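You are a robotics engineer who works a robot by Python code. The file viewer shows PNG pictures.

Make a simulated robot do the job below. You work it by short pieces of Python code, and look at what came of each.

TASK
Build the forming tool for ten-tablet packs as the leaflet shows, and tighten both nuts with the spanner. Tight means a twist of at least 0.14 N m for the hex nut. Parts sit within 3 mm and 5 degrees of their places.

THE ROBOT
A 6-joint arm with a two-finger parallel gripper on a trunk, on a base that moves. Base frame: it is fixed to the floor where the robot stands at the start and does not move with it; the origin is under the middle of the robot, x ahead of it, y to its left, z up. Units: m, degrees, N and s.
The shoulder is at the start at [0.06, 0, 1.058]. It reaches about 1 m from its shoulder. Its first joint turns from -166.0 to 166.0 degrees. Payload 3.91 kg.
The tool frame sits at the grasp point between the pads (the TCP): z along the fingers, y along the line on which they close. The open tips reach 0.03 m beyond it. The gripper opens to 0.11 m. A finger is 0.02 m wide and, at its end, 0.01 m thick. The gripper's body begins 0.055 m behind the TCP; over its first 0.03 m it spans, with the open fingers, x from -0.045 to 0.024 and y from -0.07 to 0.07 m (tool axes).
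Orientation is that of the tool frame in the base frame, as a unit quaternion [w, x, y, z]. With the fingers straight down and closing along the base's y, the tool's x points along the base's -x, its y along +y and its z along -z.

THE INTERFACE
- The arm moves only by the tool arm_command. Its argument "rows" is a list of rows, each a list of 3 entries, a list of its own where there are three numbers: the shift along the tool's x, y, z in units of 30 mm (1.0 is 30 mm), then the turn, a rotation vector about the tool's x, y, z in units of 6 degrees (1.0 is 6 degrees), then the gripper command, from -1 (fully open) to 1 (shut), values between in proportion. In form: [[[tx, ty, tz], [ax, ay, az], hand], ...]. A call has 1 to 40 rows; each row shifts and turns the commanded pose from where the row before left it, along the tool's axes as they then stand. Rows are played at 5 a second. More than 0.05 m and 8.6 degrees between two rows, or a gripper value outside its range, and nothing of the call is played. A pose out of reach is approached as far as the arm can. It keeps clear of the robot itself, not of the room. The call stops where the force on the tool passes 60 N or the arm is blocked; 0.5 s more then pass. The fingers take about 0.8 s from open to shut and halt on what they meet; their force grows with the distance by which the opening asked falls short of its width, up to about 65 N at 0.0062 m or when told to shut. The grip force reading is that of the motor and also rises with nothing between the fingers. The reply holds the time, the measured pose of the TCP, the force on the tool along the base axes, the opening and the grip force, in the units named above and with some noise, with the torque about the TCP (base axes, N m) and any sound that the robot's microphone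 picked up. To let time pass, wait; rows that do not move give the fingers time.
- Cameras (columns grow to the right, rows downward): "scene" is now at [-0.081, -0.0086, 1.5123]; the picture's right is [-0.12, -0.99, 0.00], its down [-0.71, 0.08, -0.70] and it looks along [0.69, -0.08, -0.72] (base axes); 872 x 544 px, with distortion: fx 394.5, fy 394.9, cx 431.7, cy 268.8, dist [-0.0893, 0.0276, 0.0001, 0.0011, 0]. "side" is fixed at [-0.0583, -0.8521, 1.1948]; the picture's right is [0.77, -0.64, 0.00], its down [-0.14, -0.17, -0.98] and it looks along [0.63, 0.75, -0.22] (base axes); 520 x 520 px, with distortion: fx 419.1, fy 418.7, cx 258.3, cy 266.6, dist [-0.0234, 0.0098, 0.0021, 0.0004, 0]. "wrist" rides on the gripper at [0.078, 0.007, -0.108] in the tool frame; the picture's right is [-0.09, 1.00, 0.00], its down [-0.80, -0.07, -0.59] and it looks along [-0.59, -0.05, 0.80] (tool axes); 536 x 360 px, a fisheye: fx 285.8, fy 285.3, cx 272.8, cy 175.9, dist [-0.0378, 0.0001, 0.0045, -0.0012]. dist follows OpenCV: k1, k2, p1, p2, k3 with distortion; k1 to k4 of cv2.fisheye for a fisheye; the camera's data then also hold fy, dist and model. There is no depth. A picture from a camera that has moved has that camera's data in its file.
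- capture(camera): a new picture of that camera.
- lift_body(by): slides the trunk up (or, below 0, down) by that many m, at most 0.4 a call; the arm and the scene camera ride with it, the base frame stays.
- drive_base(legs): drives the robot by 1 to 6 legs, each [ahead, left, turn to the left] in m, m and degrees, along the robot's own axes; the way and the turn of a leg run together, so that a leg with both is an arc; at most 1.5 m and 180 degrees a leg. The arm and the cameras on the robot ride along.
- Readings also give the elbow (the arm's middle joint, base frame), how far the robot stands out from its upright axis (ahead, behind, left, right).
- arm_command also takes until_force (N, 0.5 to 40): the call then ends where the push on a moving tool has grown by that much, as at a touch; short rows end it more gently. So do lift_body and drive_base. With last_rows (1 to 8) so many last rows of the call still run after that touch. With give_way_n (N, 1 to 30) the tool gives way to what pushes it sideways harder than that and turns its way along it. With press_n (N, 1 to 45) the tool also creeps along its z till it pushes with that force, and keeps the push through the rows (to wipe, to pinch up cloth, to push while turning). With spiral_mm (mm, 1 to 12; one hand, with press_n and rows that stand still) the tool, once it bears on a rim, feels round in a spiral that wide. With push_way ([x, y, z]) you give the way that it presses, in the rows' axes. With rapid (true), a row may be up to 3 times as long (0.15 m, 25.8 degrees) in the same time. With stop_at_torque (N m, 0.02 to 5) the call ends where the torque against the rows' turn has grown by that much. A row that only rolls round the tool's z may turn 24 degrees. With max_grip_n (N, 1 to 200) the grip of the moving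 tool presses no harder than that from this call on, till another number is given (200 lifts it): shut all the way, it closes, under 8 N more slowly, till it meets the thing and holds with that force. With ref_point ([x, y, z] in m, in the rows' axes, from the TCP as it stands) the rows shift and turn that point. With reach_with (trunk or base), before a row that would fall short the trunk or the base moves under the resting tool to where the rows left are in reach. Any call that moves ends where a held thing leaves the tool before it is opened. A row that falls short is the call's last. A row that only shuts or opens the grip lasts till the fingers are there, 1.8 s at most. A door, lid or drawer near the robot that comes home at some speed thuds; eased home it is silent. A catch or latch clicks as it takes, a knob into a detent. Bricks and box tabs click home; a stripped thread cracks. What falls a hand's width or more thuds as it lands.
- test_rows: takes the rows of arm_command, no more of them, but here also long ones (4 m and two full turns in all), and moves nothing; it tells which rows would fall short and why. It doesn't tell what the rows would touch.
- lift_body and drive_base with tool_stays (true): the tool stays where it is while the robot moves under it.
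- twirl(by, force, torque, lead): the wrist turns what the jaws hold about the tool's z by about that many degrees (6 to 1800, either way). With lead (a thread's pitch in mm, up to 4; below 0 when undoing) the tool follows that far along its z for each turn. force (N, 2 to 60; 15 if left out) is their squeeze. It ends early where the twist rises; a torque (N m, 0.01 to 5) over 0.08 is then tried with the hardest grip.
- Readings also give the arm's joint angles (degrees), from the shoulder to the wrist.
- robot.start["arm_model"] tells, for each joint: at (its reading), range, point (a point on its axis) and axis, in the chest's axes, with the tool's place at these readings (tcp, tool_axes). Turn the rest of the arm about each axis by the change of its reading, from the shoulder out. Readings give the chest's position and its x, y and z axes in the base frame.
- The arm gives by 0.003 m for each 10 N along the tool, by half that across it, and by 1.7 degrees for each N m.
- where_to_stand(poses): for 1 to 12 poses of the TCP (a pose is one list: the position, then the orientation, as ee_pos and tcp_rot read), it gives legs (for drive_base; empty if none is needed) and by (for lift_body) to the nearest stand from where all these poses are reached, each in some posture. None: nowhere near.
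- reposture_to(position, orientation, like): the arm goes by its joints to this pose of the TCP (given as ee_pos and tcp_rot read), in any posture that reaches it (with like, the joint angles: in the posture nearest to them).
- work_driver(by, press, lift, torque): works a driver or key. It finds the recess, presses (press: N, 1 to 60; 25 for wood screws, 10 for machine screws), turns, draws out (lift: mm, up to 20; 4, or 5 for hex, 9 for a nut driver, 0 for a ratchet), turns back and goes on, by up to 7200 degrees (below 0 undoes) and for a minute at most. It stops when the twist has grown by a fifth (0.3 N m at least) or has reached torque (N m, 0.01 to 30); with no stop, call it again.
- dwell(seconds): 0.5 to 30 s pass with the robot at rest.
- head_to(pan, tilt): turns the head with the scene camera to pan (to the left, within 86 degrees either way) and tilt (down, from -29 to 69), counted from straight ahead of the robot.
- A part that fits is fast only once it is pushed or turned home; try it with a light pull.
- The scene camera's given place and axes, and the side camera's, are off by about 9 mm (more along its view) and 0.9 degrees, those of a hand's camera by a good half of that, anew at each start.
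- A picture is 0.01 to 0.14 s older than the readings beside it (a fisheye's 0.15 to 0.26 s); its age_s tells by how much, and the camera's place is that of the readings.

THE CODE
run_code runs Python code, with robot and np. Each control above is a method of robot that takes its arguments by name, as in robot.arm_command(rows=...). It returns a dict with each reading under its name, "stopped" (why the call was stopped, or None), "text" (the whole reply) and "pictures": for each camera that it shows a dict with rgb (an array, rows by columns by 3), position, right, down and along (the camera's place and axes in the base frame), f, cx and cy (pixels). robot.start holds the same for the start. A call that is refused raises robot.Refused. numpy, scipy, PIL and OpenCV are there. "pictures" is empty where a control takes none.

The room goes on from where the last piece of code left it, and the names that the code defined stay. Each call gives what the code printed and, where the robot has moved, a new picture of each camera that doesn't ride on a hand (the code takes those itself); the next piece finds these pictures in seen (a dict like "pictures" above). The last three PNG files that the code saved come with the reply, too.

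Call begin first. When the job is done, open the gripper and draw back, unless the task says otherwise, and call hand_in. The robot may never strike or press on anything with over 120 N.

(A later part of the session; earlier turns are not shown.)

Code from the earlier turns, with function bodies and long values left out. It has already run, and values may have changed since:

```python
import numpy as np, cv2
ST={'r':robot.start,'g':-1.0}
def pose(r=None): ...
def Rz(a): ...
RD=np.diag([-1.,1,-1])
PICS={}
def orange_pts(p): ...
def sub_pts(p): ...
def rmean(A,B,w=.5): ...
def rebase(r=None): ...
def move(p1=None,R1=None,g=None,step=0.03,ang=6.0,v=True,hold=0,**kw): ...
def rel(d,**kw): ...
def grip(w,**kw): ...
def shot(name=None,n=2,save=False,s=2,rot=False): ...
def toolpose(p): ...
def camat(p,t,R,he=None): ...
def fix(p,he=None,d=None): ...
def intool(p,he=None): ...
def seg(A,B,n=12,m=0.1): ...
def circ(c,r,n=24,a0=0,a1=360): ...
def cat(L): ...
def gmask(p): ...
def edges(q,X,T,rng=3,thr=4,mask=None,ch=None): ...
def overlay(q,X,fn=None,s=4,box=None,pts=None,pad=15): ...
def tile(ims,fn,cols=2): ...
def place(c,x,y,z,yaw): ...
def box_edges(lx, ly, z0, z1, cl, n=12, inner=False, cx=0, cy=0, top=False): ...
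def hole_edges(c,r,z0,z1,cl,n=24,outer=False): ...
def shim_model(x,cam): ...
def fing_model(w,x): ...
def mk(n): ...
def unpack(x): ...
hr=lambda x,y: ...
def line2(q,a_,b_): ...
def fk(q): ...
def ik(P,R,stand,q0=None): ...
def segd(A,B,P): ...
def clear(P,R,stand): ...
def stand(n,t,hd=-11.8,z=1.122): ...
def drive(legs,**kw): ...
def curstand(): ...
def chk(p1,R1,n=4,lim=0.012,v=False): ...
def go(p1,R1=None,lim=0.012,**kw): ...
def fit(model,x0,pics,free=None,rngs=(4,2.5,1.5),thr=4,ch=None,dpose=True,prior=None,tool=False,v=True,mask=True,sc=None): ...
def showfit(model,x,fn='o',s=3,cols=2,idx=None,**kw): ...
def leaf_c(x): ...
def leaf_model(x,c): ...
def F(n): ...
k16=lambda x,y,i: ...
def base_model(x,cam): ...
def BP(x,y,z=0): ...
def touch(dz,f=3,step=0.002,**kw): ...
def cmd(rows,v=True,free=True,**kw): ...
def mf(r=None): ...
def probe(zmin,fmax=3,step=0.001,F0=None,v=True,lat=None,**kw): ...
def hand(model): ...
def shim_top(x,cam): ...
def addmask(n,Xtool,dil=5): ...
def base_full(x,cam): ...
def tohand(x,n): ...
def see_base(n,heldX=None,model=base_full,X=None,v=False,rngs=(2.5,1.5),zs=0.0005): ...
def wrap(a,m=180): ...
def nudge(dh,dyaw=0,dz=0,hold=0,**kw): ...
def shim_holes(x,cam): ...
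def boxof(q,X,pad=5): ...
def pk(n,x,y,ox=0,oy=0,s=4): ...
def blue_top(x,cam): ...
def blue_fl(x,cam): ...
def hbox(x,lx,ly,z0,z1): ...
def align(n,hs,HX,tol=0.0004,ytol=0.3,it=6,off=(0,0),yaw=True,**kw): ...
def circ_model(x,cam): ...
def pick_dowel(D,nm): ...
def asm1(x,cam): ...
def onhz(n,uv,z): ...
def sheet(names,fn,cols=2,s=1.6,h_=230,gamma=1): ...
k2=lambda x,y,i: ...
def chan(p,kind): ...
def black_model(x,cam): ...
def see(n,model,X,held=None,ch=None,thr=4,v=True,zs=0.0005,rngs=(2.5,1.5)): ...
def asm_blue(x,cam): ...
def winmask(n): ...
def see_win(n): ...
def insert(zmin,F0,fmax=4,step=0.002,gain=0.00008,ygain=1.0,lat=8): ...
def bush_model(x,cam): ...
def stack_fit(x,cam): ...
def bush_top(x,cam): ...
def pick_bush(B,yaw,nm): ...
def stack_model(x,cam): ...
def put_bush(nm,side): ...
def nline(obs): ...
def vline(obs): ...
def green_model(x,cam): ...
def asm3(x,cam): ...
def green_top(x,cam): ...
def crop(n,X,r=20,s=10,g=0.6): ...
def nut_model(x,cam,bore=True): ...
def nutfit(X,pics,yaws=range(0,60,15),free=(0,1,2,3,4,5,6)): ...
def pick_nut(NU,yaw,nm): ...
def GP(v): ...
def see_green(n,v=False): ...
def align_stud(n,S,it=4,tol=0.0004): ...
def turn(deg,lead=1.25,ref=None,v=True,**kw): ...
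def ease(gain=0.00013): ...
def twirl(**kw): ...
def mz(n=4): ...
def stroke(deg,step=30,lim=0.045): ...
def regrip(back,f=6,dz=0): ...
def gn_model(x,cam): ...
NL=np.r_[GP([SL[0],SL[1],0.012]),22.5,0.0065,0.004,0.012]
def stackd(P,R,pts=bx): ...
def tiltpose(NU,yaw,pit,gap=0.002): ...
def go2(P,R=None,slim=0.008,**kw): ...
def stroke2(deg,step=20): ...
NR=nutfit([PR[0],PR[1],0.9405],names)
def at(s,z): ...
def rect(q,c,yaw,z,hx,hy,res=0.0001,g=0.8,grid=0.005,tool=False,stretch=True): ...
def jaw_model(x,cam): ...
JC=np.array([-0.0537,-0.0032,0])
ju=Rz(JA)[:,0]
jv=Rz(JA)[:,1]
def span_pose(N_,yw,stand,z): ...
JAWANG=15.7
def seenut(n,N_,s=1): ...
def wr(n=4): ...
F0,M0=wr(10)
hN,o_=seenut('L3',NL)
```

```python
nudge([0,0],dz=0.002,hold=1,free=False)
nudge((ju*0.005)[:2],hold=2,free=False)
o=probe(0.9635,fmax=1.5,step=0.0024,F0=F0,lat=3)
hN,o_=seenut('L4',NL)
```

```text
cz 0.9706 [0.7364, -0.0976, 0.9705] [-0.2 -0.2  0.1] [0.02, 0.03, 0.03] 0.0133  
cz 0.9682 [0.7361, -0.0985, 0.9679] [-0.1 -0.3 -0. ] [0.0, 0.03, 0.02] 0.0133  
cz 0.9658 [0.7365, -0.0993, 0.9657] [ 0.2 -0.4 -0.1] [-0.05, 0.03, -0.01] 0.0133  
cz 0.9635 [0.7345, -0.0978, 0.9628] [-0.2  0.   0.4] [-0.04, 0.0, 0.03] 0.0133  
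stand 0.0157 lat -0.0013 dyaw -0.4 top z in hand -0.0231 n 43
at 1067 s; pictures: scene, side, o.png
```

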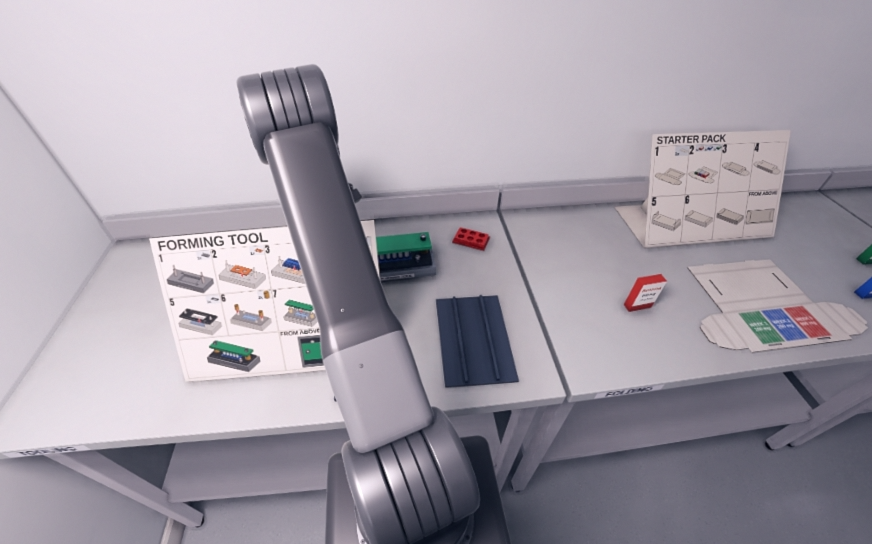

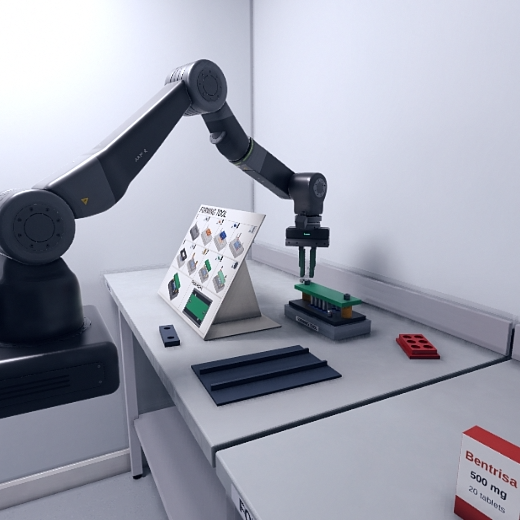

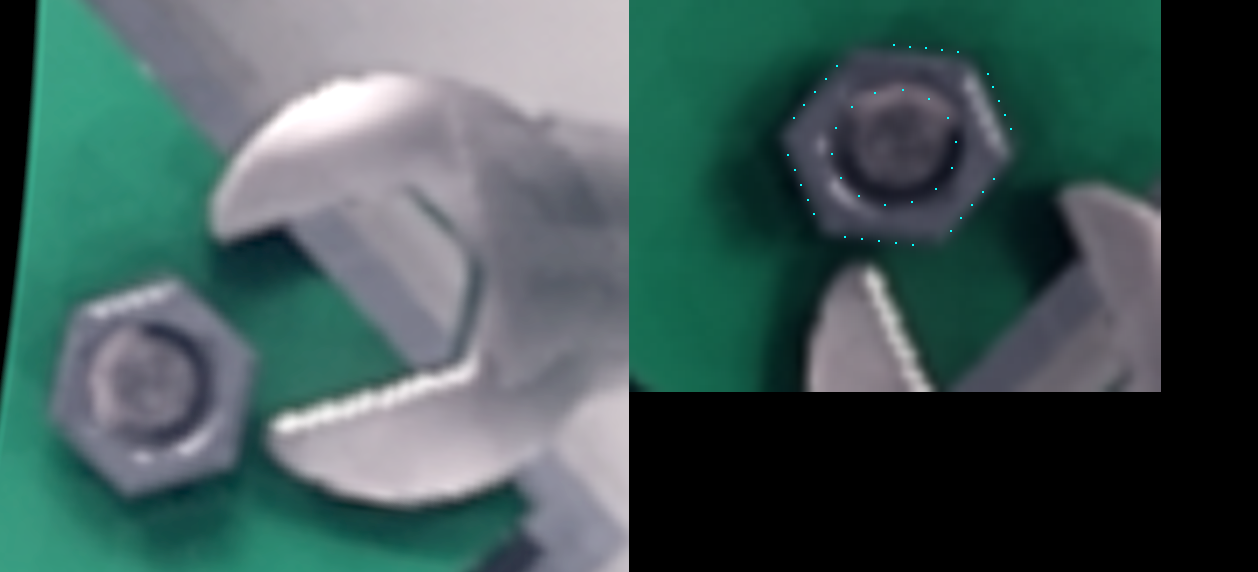

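```python
def jw(n=1):
    if n==0: f,m=mf(),np.array(ST['r']['moment'])
    else: f,m=wr(n)
    f=f-F0; m=m-M0; Rh=ST['cR']@RD; r_=-(Rh@JC)
    return np.array([f@(Rh@ju),f@(Rh@jv),f[2],m[2]+np.cross(r_,f)[2]])
def slide_on(N_,name,o_,nmax=16,goal=0.0008):
    for i in range(nmax):
        w=jw(0)
        if o_[0]<goal+0.0005: break
        if o_[0]>0.0095:
            lat=o_[1]*0.7; adv=0.0015 if abs(o_[1])<0.0007 else 0.0004
            if abs(w[1])>1.0: lat=w[1]*0.0002
        else:
            lat=w[1]*0.00018 if abs(w[1])>0.6 else 0; adv=min(0.002,o_[0]-goal)
        if w[0]>2.5: adv=0 
        if w[0]>5: print('blocked'); break
        nudge((jv*lat-ju*adv)[:2],hold=3,free=False)
        print(jw(0).round(2),end=' ')
        hN,o_=seenut(name,N_)
    return o_
o_=slide_on(NL,'L5',o_)
```

```text
[ 0.05  0.31 -0.11  0.02] stand 0.0154 lat -0.0003 dyaw -0.4 top z in hand -0.0232 n 44
[-0.1  -0.02 -0.24 -0.01] stand 0.0142 lat -0.0000 dyaw -1.0 top z in hand -0.0235 n 44
[-0.04 -0.52  0.32  0.05] stand 0.0123 lat -0.0000 dyaw -0.6 top z in hand -0.0232 n 35
[0.07 0.4  0.21 0.01] stand 0.0105 lat 0.0000 dyaw -1.5 top z in hand -0.0237 n 40
[ 0.19  0.36 -0.1   0.04] stand 0.0095 lat 0.0006 dyaw 1.3 top z in hand -0.0238 n 38
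[-0.11  0.73 -0.01  0.02] stand 0.0077 lat -0.0002 dyaw -0.7 top z in hand -0.0234 n 36
[ 0.39  1.99 -0.1  -0.01] stand 0.0062 lat 0.0006 dyaw 0.6 top z in hand -0.0225 n 31
[0.15 0.81 0.13 0.04] stand 0.0035 lat 0.0007 dyaw 1.4 top z in hand -0.0231 n 31
[ 0.26 -0.32  0.34  0.02] stand 0.0011 lat 0.0003 dyaw -1.9 top z in hand -0.0233 n 28
at 1080 s; pictures: scene, side, o.png
```

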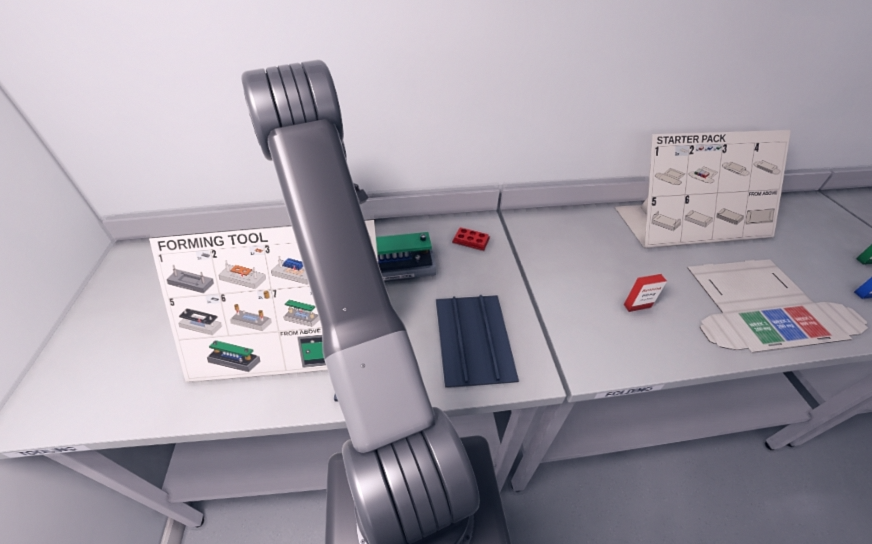

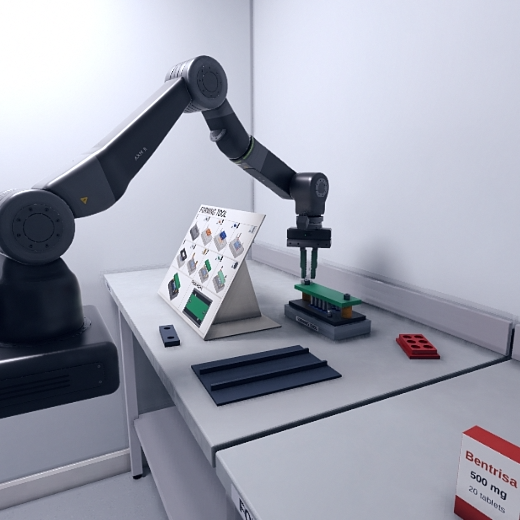

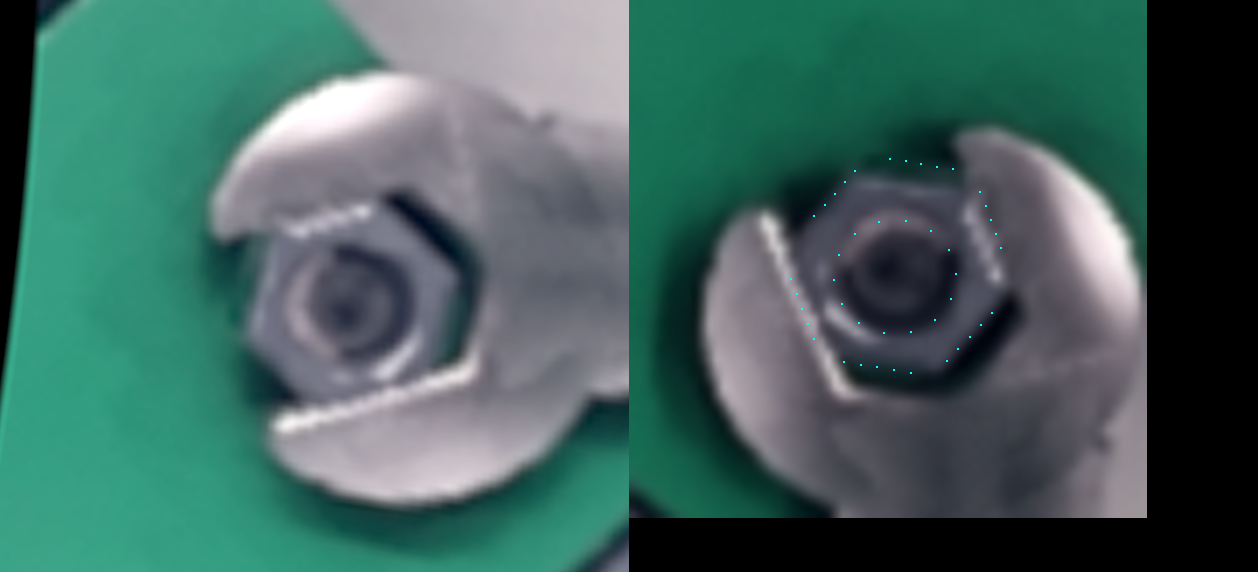

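```python
nudge((-ju*0.0006)[:2],hold=3,free=False); print(jw(2).round(2))
def yawof(R): return wrap(np.degrees(np.arctan2(R[1,1],R[0,1]))-90,360)
def swing(d,sh=(0,0),hold=3):
    # d>0 clockwise from above, about the nut axis
    Rh=ST['cR']@RD; N=ST['cp']+Rh@(JC-ju*0.0005); P=N+Rz(-d)@(ST['cp']-N)+Rh@(ju*sh[0]+jv*sh[1]); P[2]=ST['cp'][2]
    return move(P,Rz(-d)@ST['cR'],hold=hold,v=False,free=False)
def snd(r): return [l for l in r['text'].split('\n') if 'sound' in l.lower() or 'heard' in l.lower() or 'crack' in l.lower()]
LOG=[]
def tighten(Tgoal,maxdeg,step=0.4):
    tot=0; w=jw(0)
    while tot<maxdeg:
        sh=[np.clip(w[0]*0.00008,-0.0003,0.0003) if abs(w[0])>1.5 else 0, np.clip(w[1]*0.00008,-0.0003,0.0003) if abs(w[1])>2 else 0]
        st=step if w[3]<0.1 else step*0.6
        r=swing(st,sh); tot+=st; s_=snd(r); w0=jw(0); w=(w0+jw(1))/2
        LOG.append((yawof(ST['cR']),yawof(pose()[1]),*w))
        print('cy %.1f my %.1f'%LOG[-1][:2],w.round(2),r['opening'],r['stopped'] or '',s_ or '')
        if s_ or r['stopped'] or np.abs(w[:3]).max()>12: break
        if w[3]>Tgoal:
            w=jw(4); print('  confirm',w.round(3))
            if w[3]>Tgoal-0.015: break
    return w
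w=tighten(0.16,14)
hN,o_=seenut('L6',NL)
```

```text
[-0.2  -0.23  0.14 -0.01]
cy 36.4 my 36.5 [-0.1  -0.56 -0.14  0.05] 0.0133  
cy 36.0 my 36.1 [-0.28  0.41  0.18  0.01] 0.0133  
cy 35.6 my 35.6 [-0.19 -0.26 -0.13  0.03] 0.0133  
cy 35.2 my 35.4 [ 0.17 -1.35 -0.36 -0.01] 0.0133  
cy 34.8 my 34.9 [ 0.32 -1.34  0.12  0.02] 0.0133  
cy 34.4 my 34.3 [-0.   -1.32 -0.07  0.02] 0.0133  
cy 34.0 my 34.1 [ 0.15 -1.45  0.06  0.01] 0.0133  
cy 33.6 my 33.7 [-1.36 -1.92 -0.08  0.  ] 0.0133  
cy 33.2 my 33.5 [ 0.17 -1.46  0.67  0.  ] 0.0133  
cy 32.8 my 33.2 [-1.12 -2.09 -0.1   0.02] 0.0133  
cy 32.4 my 32.7 [ 0.36 -1.5   0.05  0.02] 0.0133  
cy 32.0 my 32.0 [-0.63  1.11 -2.02  0.02] 0.0133  
cy 31.6 my 31.7 [ 0.08 -0.35 -0.03  0.04] 0.0133  
cy 31.2 my 31.3 [-1.18 -1.71  0.09  0.04] 0.0133  
cy 30.8 my 30.7 [ 0.77 -0.98  0.34  0.01] 0.0133  
cy 30.4 my 30.5 [-1.12 -1.96 -0.09 -0.04] 0.0133  
cy 30.0 my 29.9 [ 0.47 -1.57  0.14 -0.01] 0.0133  
cy 29.6 my 29.7 [ 0.53 -1.52  0.11  0.01] 0.0133  
cy 29.2 my 29.0 [-0.64  0.94  0.71  0.03] 0.0133  
cy 28.8 my 29.0 [0.31 0.42 0.16 0.04] 0.0133  
cy 28.4 my 28.4 [-0.95  1.43 -0.15 -0.02] 0.0133  
cy 28.0 my 28.0 [-0.64 -0.28 -0.66  0.01] 0.0133  
cy 27.6 my 27.7 [-1.66  0.37 -0.18  0.03] 0.0133  
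cy 27.2 my 27.7 [-0.22  0.05  0.13  0.01] 0.0133  
cy 26.8 my 27.1 [ 0.79  0.24 -0.66  0.  ] 0.0133  
cy 26.4 my 26.2 [-0.85  1.41  0.3   0.01] 0.0133  
cy 26.0 my 26.2 [-0.32  0.56  0.01  0.01] 0.0133  
cy 25.6 my 25.7 [-0.93  1.83  0.11  0.07] 0.0133  
cy 25.2 my 25.1 [-1.25  1.59 -0.25  0.04] 0.0133  
cy 24.8 my 25.1 [0.65 0.67 0.72 0.01] 0.0133  
cy 24.4 my 24.6 [ 0.48 -0.47  0.36  0.  ] 0.0133  
cy 24.0 my 24.0 [ 0.8  -0.22 -0.03  0.02] 0.0133  
cy 23.6 my 23.5 [0.05 1.16 0.28 0.02] 0.0133  
cy 23.2 my 23.2 [-0.5   2.71  0.21  0.07] 0.0133  
cy 22.8 my 22.8 [1.22 0.04 0.89 0.05] 0.0133  
stand -0.0003 lat -0.0006 dyaw 2.4 top z in hand -0.0229 n 20
at 1133 s; pictures: scene, side, o.png
```

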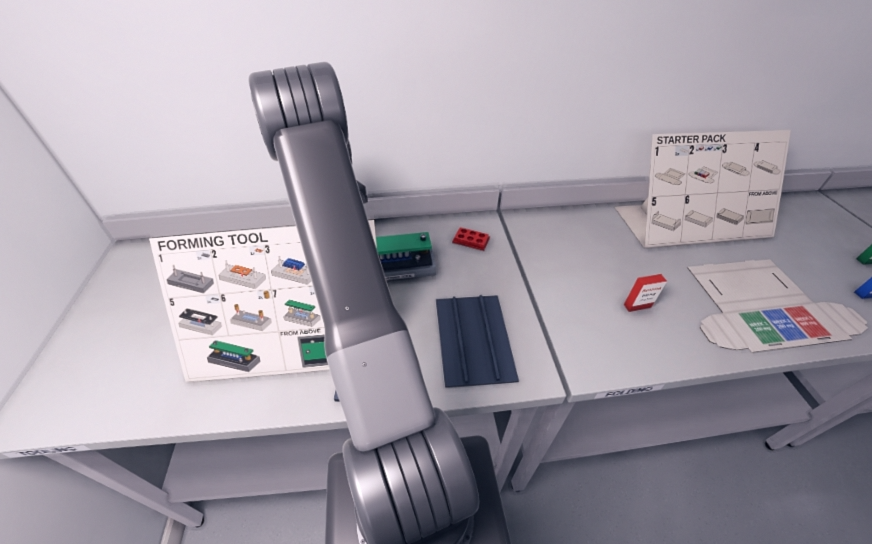

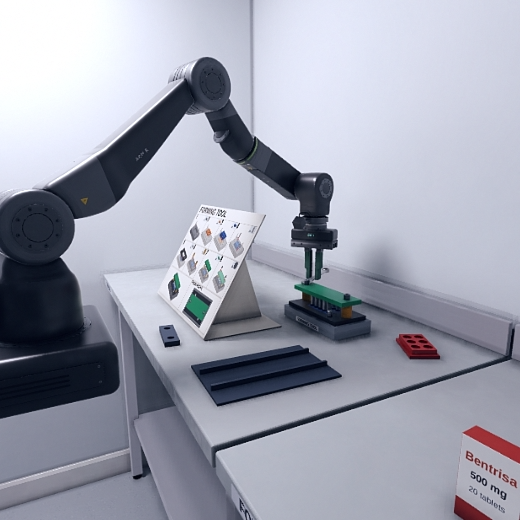

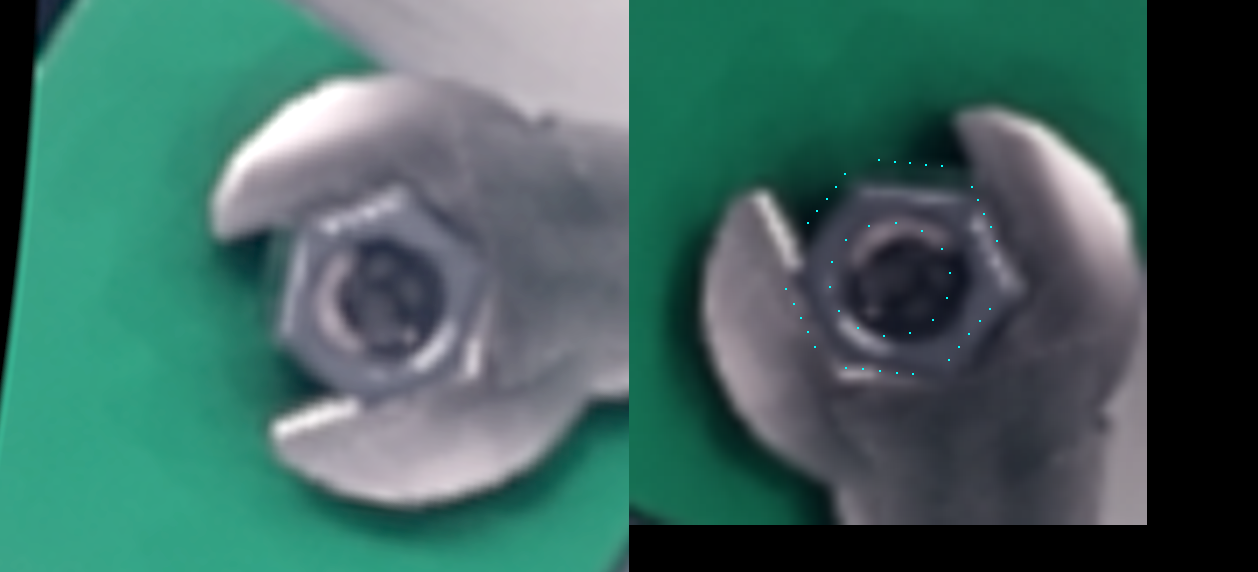

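```python
swing(0,(0.0005,0))
w=tighten(0.16,36,step=0.9)
def jawpic(n,fn='o'):
    shot(n,n=3); tile([rect(intool(PICS[n]),[-0.057,-0.002],0,-0.0235,0.022,0.02,res=0.00006,tool=True,g=0.7,grid=0.005)],fn,1)
jawpic('L7')
```

```text
cy 21.9 my 21.8 [1.2  1.98 0.35 0.02] 0.0133  
cy 21.0 my 21.1 [-0.93  1.98 -0.26  0.02] 0.0133  
cy 20.1 my 19.9 [0.51 2.63 0.43 0.06] 0.0133  
cy 19.2 my 19.2 [-0.98  2.16  0.05  0.02] 0.0133  
cy 18.3 my 18.1 [ 0.36  0.77 -0.19  0.02] 0.0133  
cy 17.4 my 17.5 [-1.11  1.77 -0.12  0.08] 0.0133  
cy 16.5 my 16.4 [-1.54  0.77 -0.27  0.05] 0.0133  
cy 15.6 my 15.6 [-0.52  2.89 -1.85  0.11] 0.0133  
cy 15.1 my 15.1 [0.75 0.11 0.1  0.04] 0.0133  
cy 14.2 my 14.3 [ 0.28 -0.22 -1.42  0.02] 0.0133  
cy 13.3 my 13.2 [-2.09  0.74 -2.42  0.04] 0.0133  
cy 12.4 my 12.6 [ 0.01 -0.39 -0.13  0.01] 0.0133  
cy 11.5 my 11.6 [ 1.2  -0.82  0.32  0.06] 0.0133  
cy 10.6 my 10.6 [0.41 1.5  0.38 0.04] 0.0133  
cy 9.7 my 9.5 [ 0.64  1.15 -0.24  0.02] 0.0133  
cy 8.8 my 8.8 [0.53 2.72 0.58 0.06] 0.0133  
cy 7.9 my 7.9 [ 1.7   0.88 -0.86  0.06] 0.0133  
cy 7.0 my 7.1 [1.57 1.18 0.45 0.08] 0.0133  
cy 6.1 my 6.2 [-0.32  1.31 -1.8   0.03] 0.0133  
cy 5.2 my 5.2 [-0.24  2.37 -0.22  0.09] 0.0133  
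cy 4.3 my 4.4 [0.52 0.29 0.29 0.06] 0.0133  
cy 3.4 my 3.2 [1.56 0.58 0.56 0.03] 0.0133  
cy 2.5 my 2.3 [-0.17  2.91  0.55  0.09] 0.0133  
cy 1.6 my 1.3 [1.91 1.21 0.35 0.08] 0.0133  
cy 0.7 my 0.9 [1.11 0.44 0.13 0.06] 0.0133  
cy -0.2 my -0.2 [1.75 0.74 0.51 0.06] 0.0133  
cy -1.1 my -1.3 [-2.5   0.91 -0.01  0.04] 0.0133  
cy -2.0 my -1.9 [-2.48  1.35 -1.6   0.1 ] 0.0133  
cy -2.9 my -3.0 [-0.13  1.82 -1.89  0.09] 0.0133  
cy -3.8 my -3.7 [ 1.08  2.1  -2.71  0.08] 0.0133  
cy -4.7 my -4.7 [ 0.98  1.01 -0.46  0.1 ] 0.0133  
cy -5.3 my -5.0 [1.32 0.56 0.87 0.06] 0.0133  
cy -6.2 my -6.3 [-0.82  2.43  0.26  0.09] 0.0133  
cy -7.1 my -7.1 [-2.32  1.83 -0.01  0.06] 0.0133  
cy -8.0 my -7.8 [ 0.42  0.37 -0.06  0.1 ] 0.0133  
cy -8.9 my -9.1 [1.9  0.74 0.38 0.06] 0.0133  
cy -9.8 my -9.5 [-1.95  1.61  0.18  0.11] 0.0133  
cy -10.3 my -10.7 [1.88 2.29 0.02 0.08] 0.0133  
cy -11.2 my -11.3 [0.95 0.4  0.15 0.08] 0.0133  
cy -12.1 my -12.3 [1.6  1.15 0.28 0.08] 0.0133  
cy -13.0 my -12.9 [0.8  0.57 0.28 0.14] 0.0133  
cy -13.5 my -13.6 [ 0.54 -0.13 -2.4   0.09] 0.0133
at 1194 s; pictures: scene, side, o.png
```

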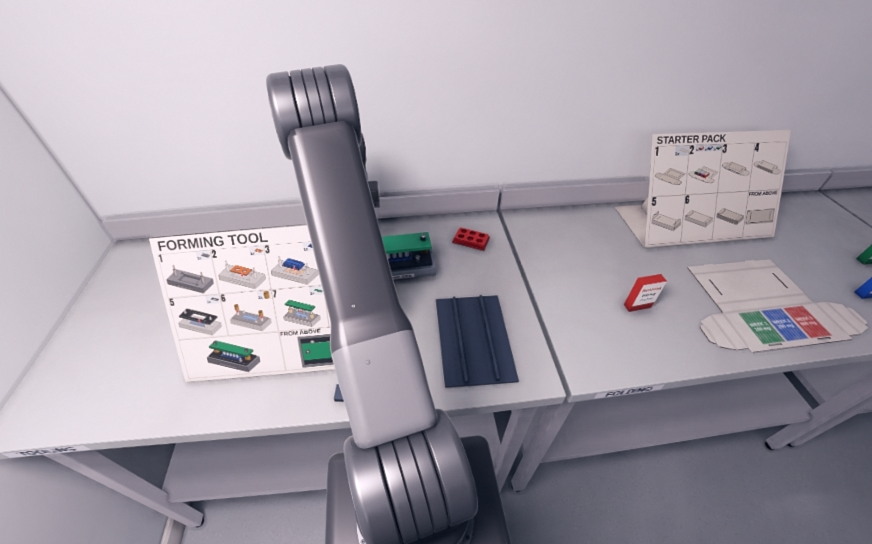

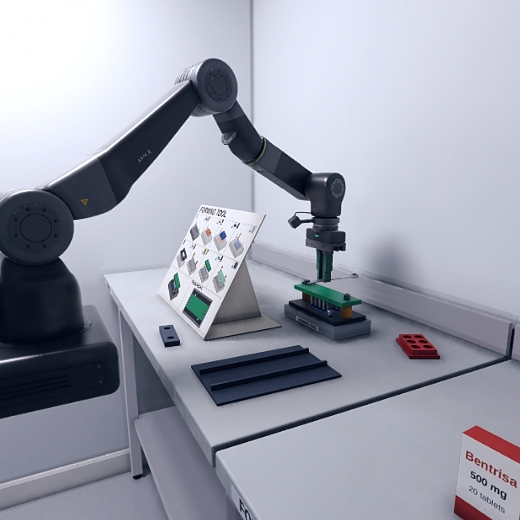

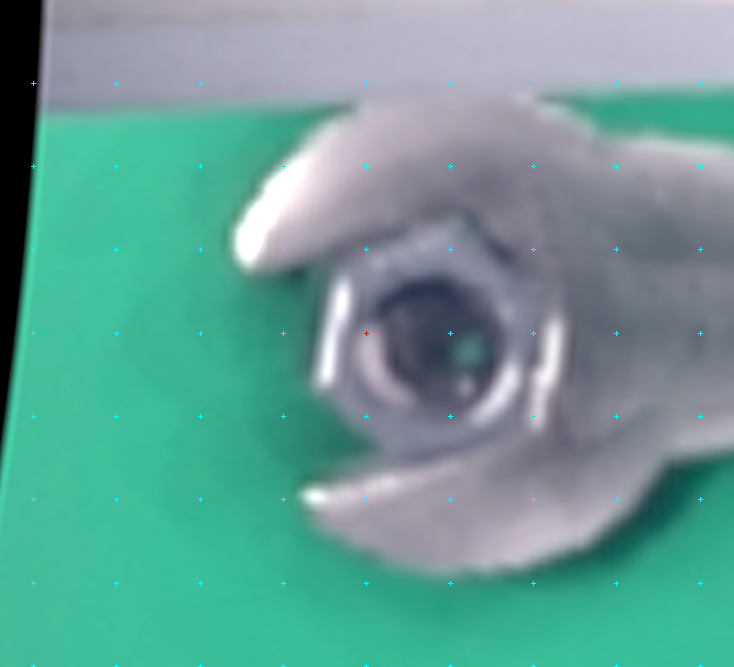

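```python
def tighten(Tgoal,ymin,step=1.5,nd=2):
    w=jw(0); hist=[]
    while wrap(yawof(ST['cR'])-step-ymin,360)>0:
        sh=[np.clip(w[0]*0.00008,-0.0003,0.0003) if abs(w[0])>1.5 else 0, np.clip(w[1]*0.00008,-0.0003,0.0003) if abs(w[1])>1.5 else 0]
        chk(ST['cp'],Rz(-step)@ST['cR'],n=1)
        r=swing(step,sh); s_=snd(r); w0=jw(0); w=(w0+nd*jw(nd))/(nd+1)
        LOG.append((yawof(ST['cR']),yawof(pose()[1]),*w)); hist.append(w[3])
        print('cy %.1f my %.1f'%LOG[-1][:2],w[:3].round(1),'T %.3f'%w[3],r['opening'],r['stopped'] or '',s_ or '')
        if s_ or r['stopped'] or np.abs(w[:3]).max()>12: break
        if w[3]>Tgoal+0.06 or (len(hist)>2 and np.mean(hist[-3:])>Tgoal): break
    return w
w=tighten(0.22,-50)
jawpic('L8')
```

```text
cy -15.0 my -14.8 [-0.6 -2.3 -2.6] T 0.068 0.0133  
cy -16.5 my -16.4 [-1.9  2.5 -0.4] T 0.116 0.0133  
cy -18.0 my -18.2 [ 0.6  2.4 -0.3] T 0.090 0.0133  
cy -19.5 my -19.6 [0.4 0.9 0.1] T 0.107 0.0133  
cy -21.0 my -21.0 [ 0.3  0.5 -1.3] T 0.135 0.0133  
cy -22.5 my -22.5 [ 0.2  1.7 -2.7] T 0.107 0.0133  
cy -24.0 my -24.1 [-0.7  1.1 -2.6] T 0.093 0.0133  
cy -25.5 my -25.5 [-0.1  0.9 -0.2] T 0.110 0.0133  
cy -27.0 my -27.0 [-0.5  1.  -2.7] T 0.146 0.0133  
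cy -28.5 my -28.4 [-0.3  1.1  0.2] T 0.091 0.0133  
cy -30.0 my -29.9 [-0.4  1.  -0. ] T 0.147 0.0133  
cy -31.5 my -31.3 [-0.6  0.9 -0.1] T 0.139 0.0133  
cy -33.0 my -33.1 [-1.1  1.  -0.1] T 0.125 0.0133  
cy -34.5 my -34.3 [-0.3  1.   0.9] T 0.157 0.0133  
cy -36.0 my -36.0 [-0.6  3.   0. ] T 0.191 0.0133  
cy -37.5 my -37.3 [-1.1  1.2 -0. ] T 0.187 0.0133  
cy -39.0 my -39.0 [-1.7  1.1 -0.2] T 0.150 0.0133  
cy -40.5 my -40.6 [-1.6  1.2 -0.1] T 0.164 0.0133  
cy -42.0 my -42.1 [-0.2  1.6  0.5] T 0.197 0.0133  
cy -43.5 my -43.4 [1.1 3.7 0.2] T 0.190 0.0133  
cy -45.0 my -45.0 [1.3 2.  0. ] T 0.202 0.0133  
cy -46.5 my -46.4 [-0.5  1.1 -0. ] T 0.174 0.0133  
cy -48.0 my -48.2 [1.5 1.9 0.1] T 0.139 0.0133  
cy -49.5 my -49.5 [0.5 0.8 0. ] T 0.197 0.0133
at 1240 s; pictures: scene, side, o.png
```

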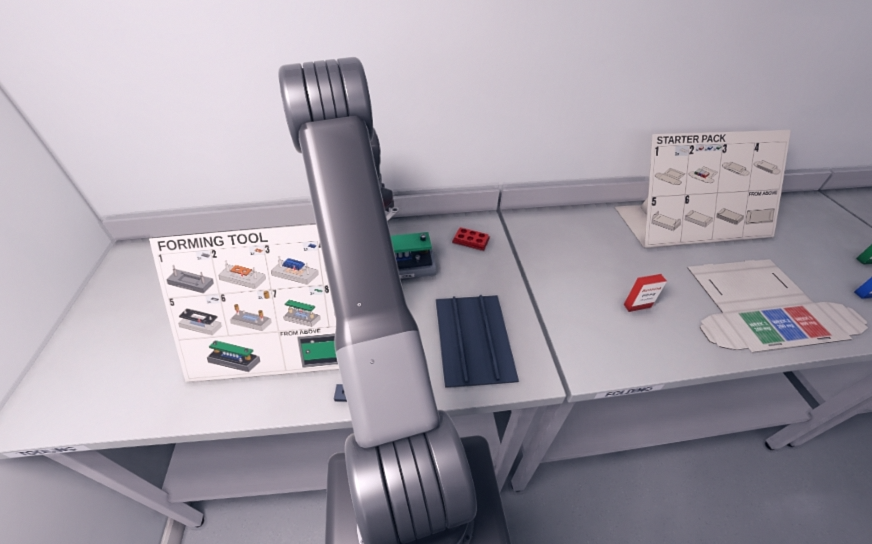

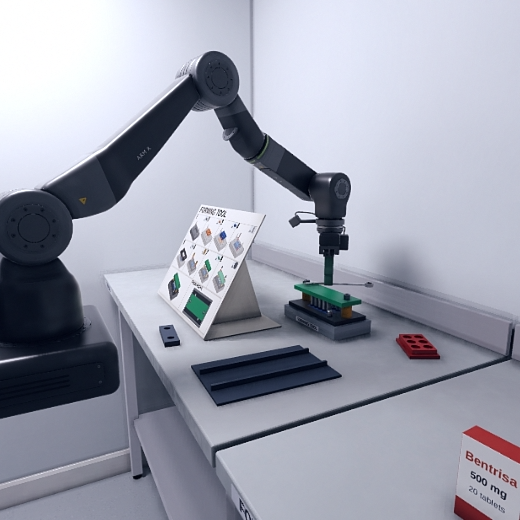

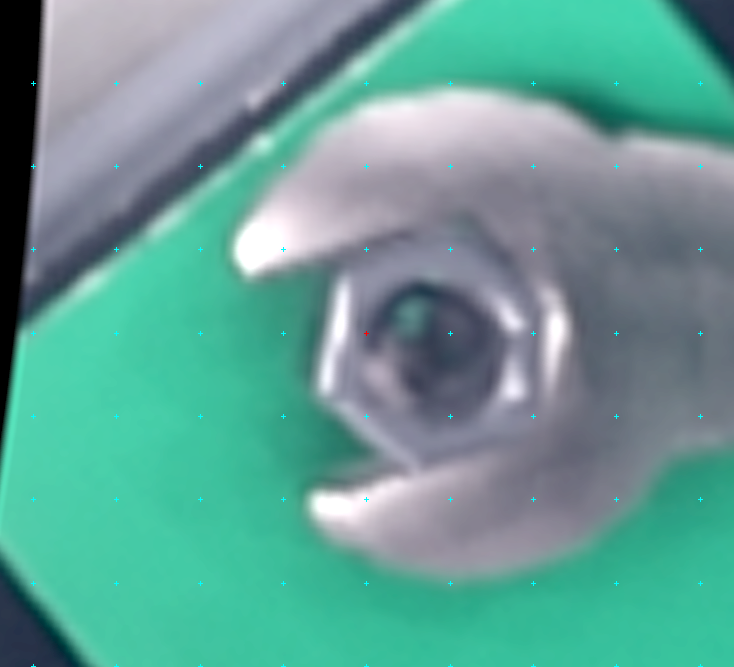

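```python
w=tighten(0.235,-72)
print('held',jw(10).round(3))
jawpic('L9')
L_=np.array(LOG); print([ (round(a),round(L_[(L_[:,0]<=a)&(L_[:,0]>a-10),5].mean(),3)) for a in range(36,-70,-10) if ((L_[:,0]<=a)&(L_[:,0]>a-10)).any()])
```

```text
cy -51.0 my -50.9 [-0.9 -0.3  0.2] T 0.182 0.0133  
cy -52.5 my -52.5 [-1.6 -1.2 -2.5] T 0.186 0.0133  
cy -54.0 my -53.9 [-2.  -1.4 -2.7] T 0.290 0.0133  
cy -55.5 my -55.7 [-2.  -0.4 -2.9] T 0.223 0.0133  
cy -57.0 my -56.9 [-2.5 -0.2 -2.9] T 0.197 0.0133  
held [-2.135 -0.782 -2.474  0.142]
[(36, np.float64(0.012)), (26, np.float64(0.037)), (16, np.float64(0.049)), (6, np.float64(0.072)), (-4, np.float64(0.087)), (-14, np.float64(0.104)), (-24, np.float64(0.121)), (-34, np.float64(0.177)), (-44, np.float64(0.18)), (-54, np.float64(0.237))]
at 1256 s; pictures: scene, side, o.png
```

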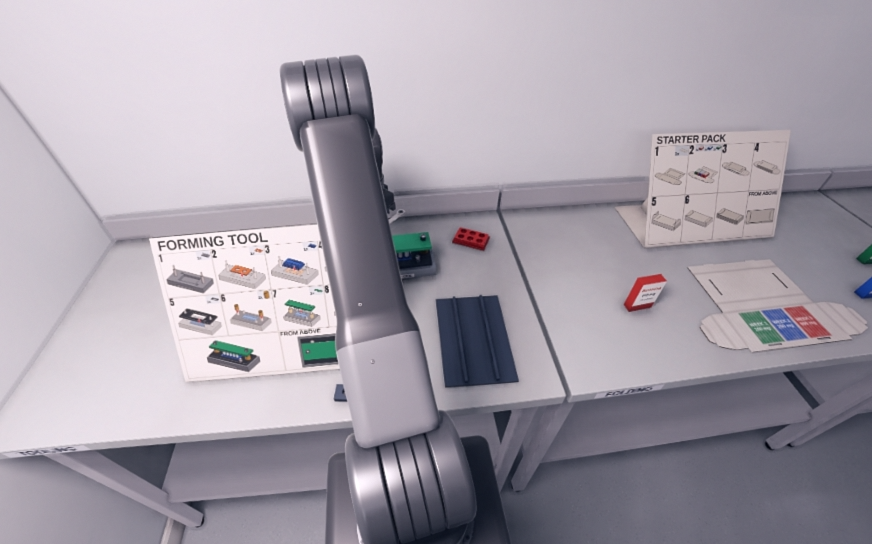

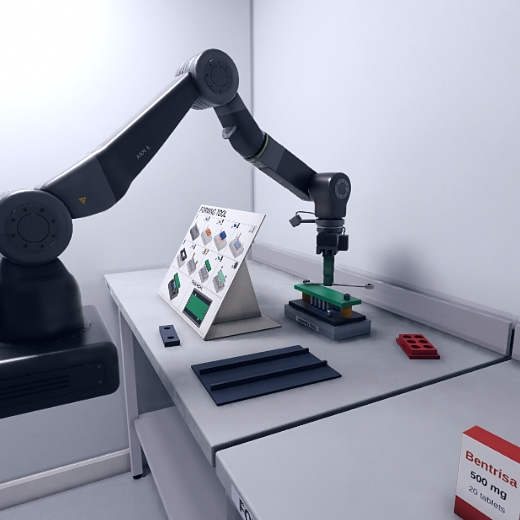

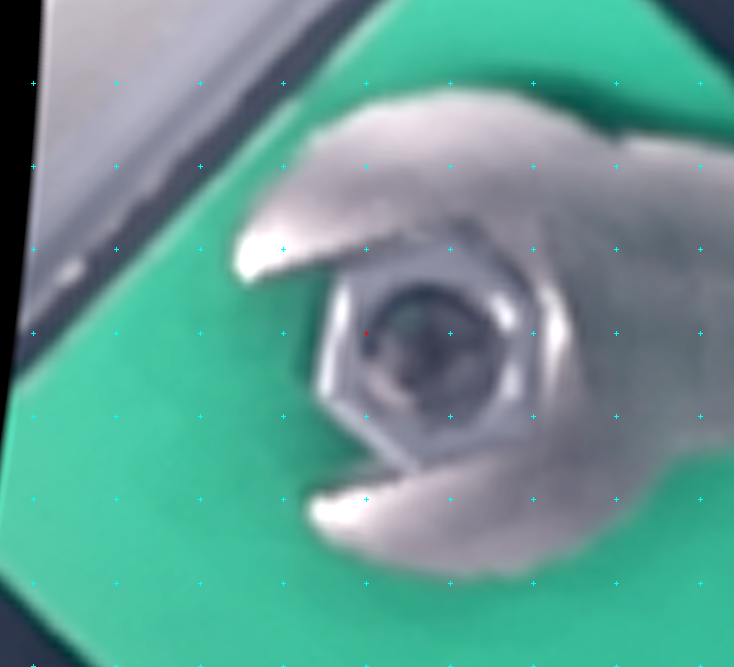

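```python
nudge([0,0],dz=-0.0004,hold=1,free=False)
w=tighten(0.27,-73)
print('held',jw(4).round(3),jw(4).round(3))
jawpic('L10')
L_=np.array(LOG); s=L_[:,0]<30; print(np.polyfit(L_[s,0],L_[s,5],1), np.polyval(np.polyfit(L_[s,0],L_[s,5],1),L_[-1,0]))
import matplotlib
```

```text
cy -58.5 my -58.6 [ 2.6  0.  -0.2] T 0.218 0.0133  
cy -60.0 my -60.1 [ 2.8 -0.1  0.2] T 0.236 0.0133  
cy -61.5 my -61.6 [2.6 0.5 0.2] T 0.222 0.0133  
cy -63.0 my -62.9 [2.1 0.  0.3] T 0.203 0.0133  
cy -64.5 my -64.7 [ 1.4 -1.2  0. ] T 0.255 0.0133  
cy -66.0 my -66.3 [ 1.2 -1.3  0.1] T 0.258 0.0133  
cy -67.5 my -67.7 [ 1.1 -0.1 -2.7] T 0.230 0.0133  
cy -69.0 my -69.1 [ 1.7  0.2 -0.1] T 0.261 0.0133  
cy -70.5 my -70.7 [-0.9  0.9 -2.8] T 0.236 0.0133  
cy -72.0 my -72.2 [-1.6  1.7 -0.6] T 0.307 0.0133  
held [-1.268  1.04  -0.051  0.222] [-1.398  0.904  0.027  0.2  ]
[-0.0024  0.0762] 0.24572649663352975
Traceback (most recent call last):
  File "code112", line 6, in <module>
    import matplotlib
ModuleNotFoundError: No module named 'matplotlib'
at 1281 s; pictures: scene, side, o.png
```

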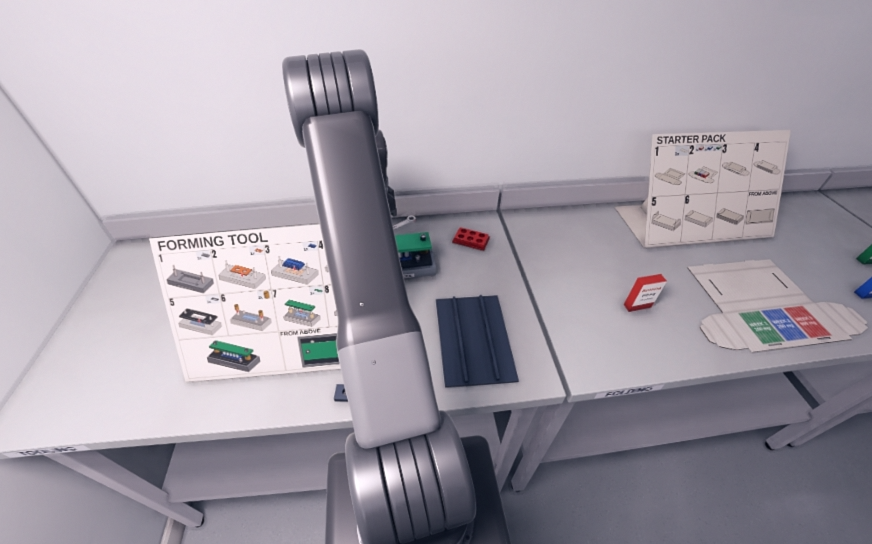

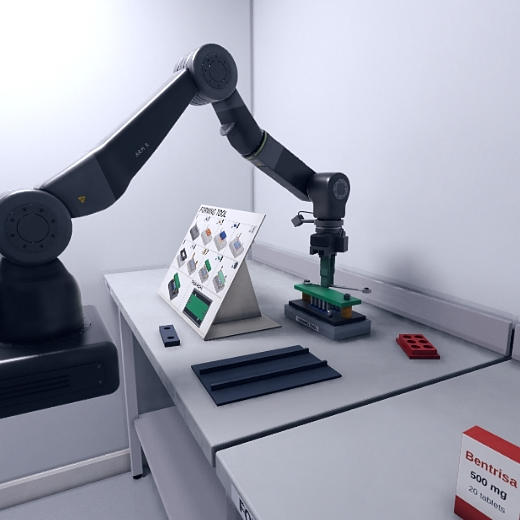

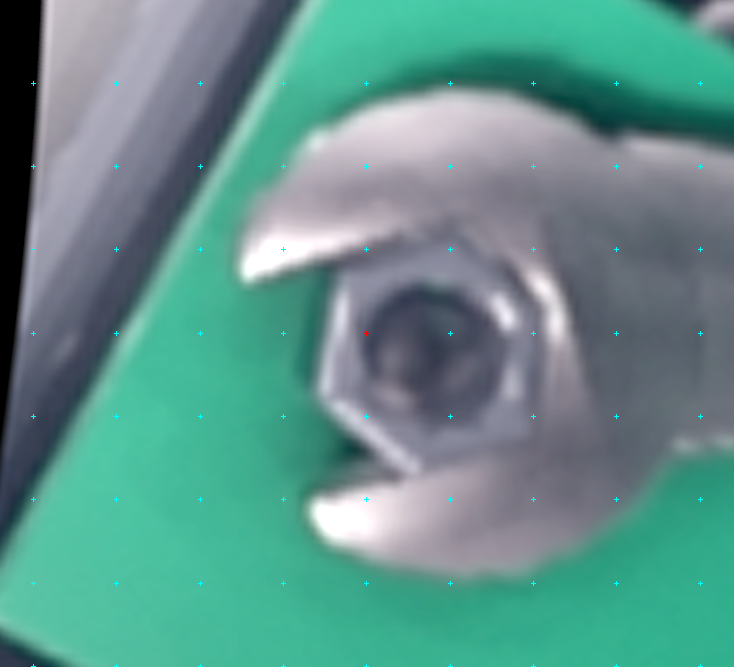

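```python
YL_END=yawof(ST['cR'])
def release(back=4.0):
    tot=0
    while tot<back-1e-6:
        w=jw(0); swing(-1.0,(0,np.clip(w[1]*0.00012,-0.0003,0.0003) if abs(w[1])>1 else 0)); tot+=1.0; w=jw(2); print('back',tot,w.round(2))
        if w[3]<-0.045: swing(0.7); break
    for i in range(9):
        w=jw(0); nudge((ju*0.002+jv*(np.clip(w[1]*0.00015,-0.0004,0.0004) if abs(w[1])>0.7 else 0))[:2],hold=3,free=False); w=jw(0); print('out',i,w.round(2))
        if abs(w[0])>5 or abs(w[3])>0.13: break
release()
NL2=NL.copy(); NL2[3]=wrap(YL_END+JAWANG+4.5+30,60)
hN,o_=seenut('L11',NL2)
print('left nut flat normal now',wrap(hN[3]+yawof(ST['cR']),60),'was',NL[3])
```

```text
back 1.0 [ 0.64  0.14 -0.03  0.01]
back 2.0 [ 1.29  0.61 -0.14  0.01]
back 3.0 [ 1.23 -0.14  0.03  0.01]
back 4.0 [ 1.05 -0.17 -0.14  0.01]
out 0 [-0.13 -0.04 -0.2   0.01]
out 1 [0.08 0.34 0.37 0.02]
out 2 [ 0.01  0.37  0.2  -0.02]
out 3 [-0.36  2.21 -0.15  0.01]
out 4 [-0.22  0.09 -0.09  0.01]
out 5 [ 0.05 -1.07 -0.27  0.01]
out 6 [ 0.29 -0.04 -0.3   0.02]
out 7 [ 0.17  0.02  0.22 -0.  ]
out 8 [ 0.28 -0.15 -0.12 -0.  ]
stand 0.0169 lat 0.0007 dyaw -0.5 top z in hand -0.0233 n 36
left nut flat normal now -22.863449474957918 was 22.5
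at 1297 s; pictures: scene, side, o.png
```

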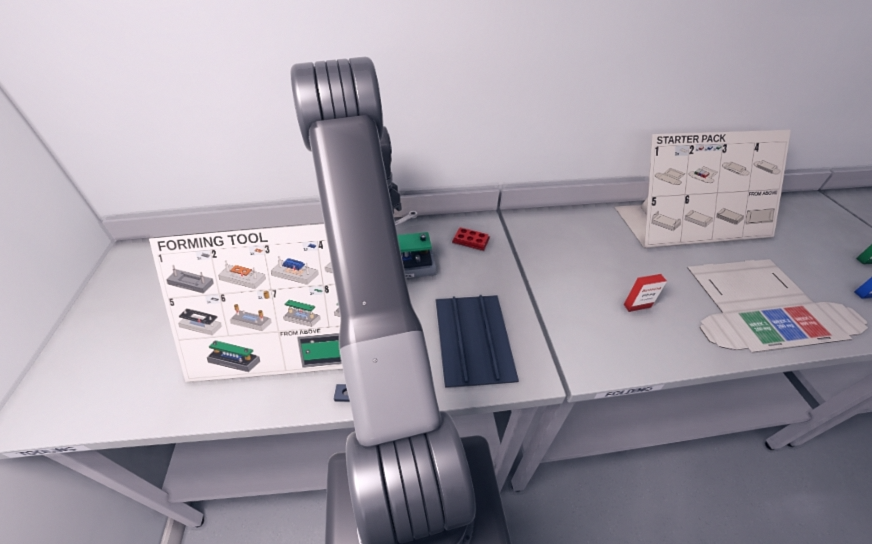

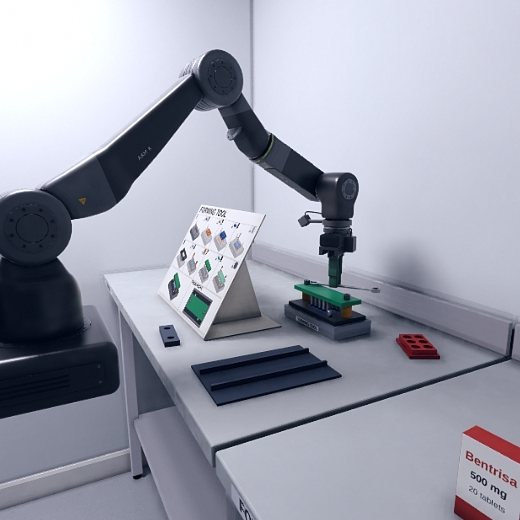

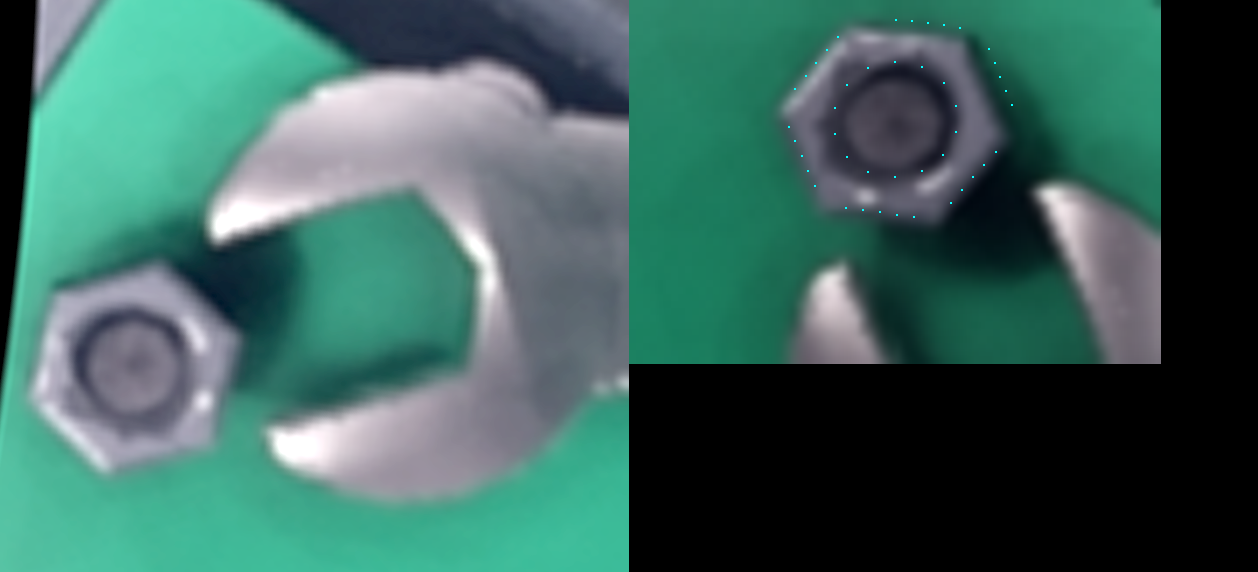

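```python
NL2[3]=-22.9
go2(ST['cp']*[1,1,0]+[0,0,0.995],step=0.008,hold=1)
NR[2]=0.941
P,R=span_pose(NR,7.3,0.017,0.995); go2(P,R,step=0.02,ang=5,hold=1)
P,R=span_pose(NR,7.3,0.017,0.977); go2(P,R,step=0.005,hold=2)
hN,o_=seenut('Q0',NR)
F0,M0=wr(10); print(F0,M0)
if o_[0]>0.0145:
    o=probe(0.9635,fmax=1.5,step=0.0027,F0=F0,lat=3)
    hN,o_=seenut('Q1',NR)
```

```text
t 1298.2 p [ 0.7186 -0.2086  0.9953] z [-0.003  0.002 -1.   ] yaw -68.1 F [-1.1, 0.2, -0.6] M [0.0, -0.02, -0.02] op 0.0133 gf 63.1 stop None {}
t 1301.8 p [ 0.7257 -0.2811  0.9934] z [ 0.002  0.004 -1.   ] yaw 7.5 F [0.8, 0.1, -1.4] M [-0.02, 0.0, 0.01] op 0.0133 gf 63.7 stop None {}
t 1303.1 p [ 0.7237 -0.2801  0.9756] z [ 0.002  0.004 -1.   ] yaw 7.2 F [1.4, -0.3, -0.4] M [-0.03, -0.01, -0.01] op 0.0133 gf 63.6 stop None {}
stand 0.0160 lat 0.0010 dyaw 9.5 top z in hand -0.0353 n 42
[-0.004 -0.068 -0.772] [-0.002  0.007  0.008]
cz 0.9742 [0.7251, -0.2802, 0.9751] [ 0.2  0.4 -0.2] [-0.01, -0.02, 0.03] 0.0133  
cz 0.9715 [0.7245, -0.2802, 0.9717] [0.2 0.4 0.1] [0.0, 0.04, 0.0] 0.0133  
cz 0.9688 [0.7237, -0.2813, 0.9684] [0.2 0.4 0.1] [0.01, 0.04, 0.01] 0.0133  
cz 0.9661 [0.7254, -0.2814, 0.9661] [ 0.2 -0.1 -0. ] [0.02, 0.02, 0.01] 0.0133  
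cz 0.9635 [0.7239, -0.2809, 0.9646] [-0.2  0.1  0.1] [-0.02, -0.01, 0.02] 0.0133  
stand 0.0150 lat 0.0009 dyaw 0.5 top z in hand -0.0228 n 41
at 1314 s; pictures: scene, side, o.png
```

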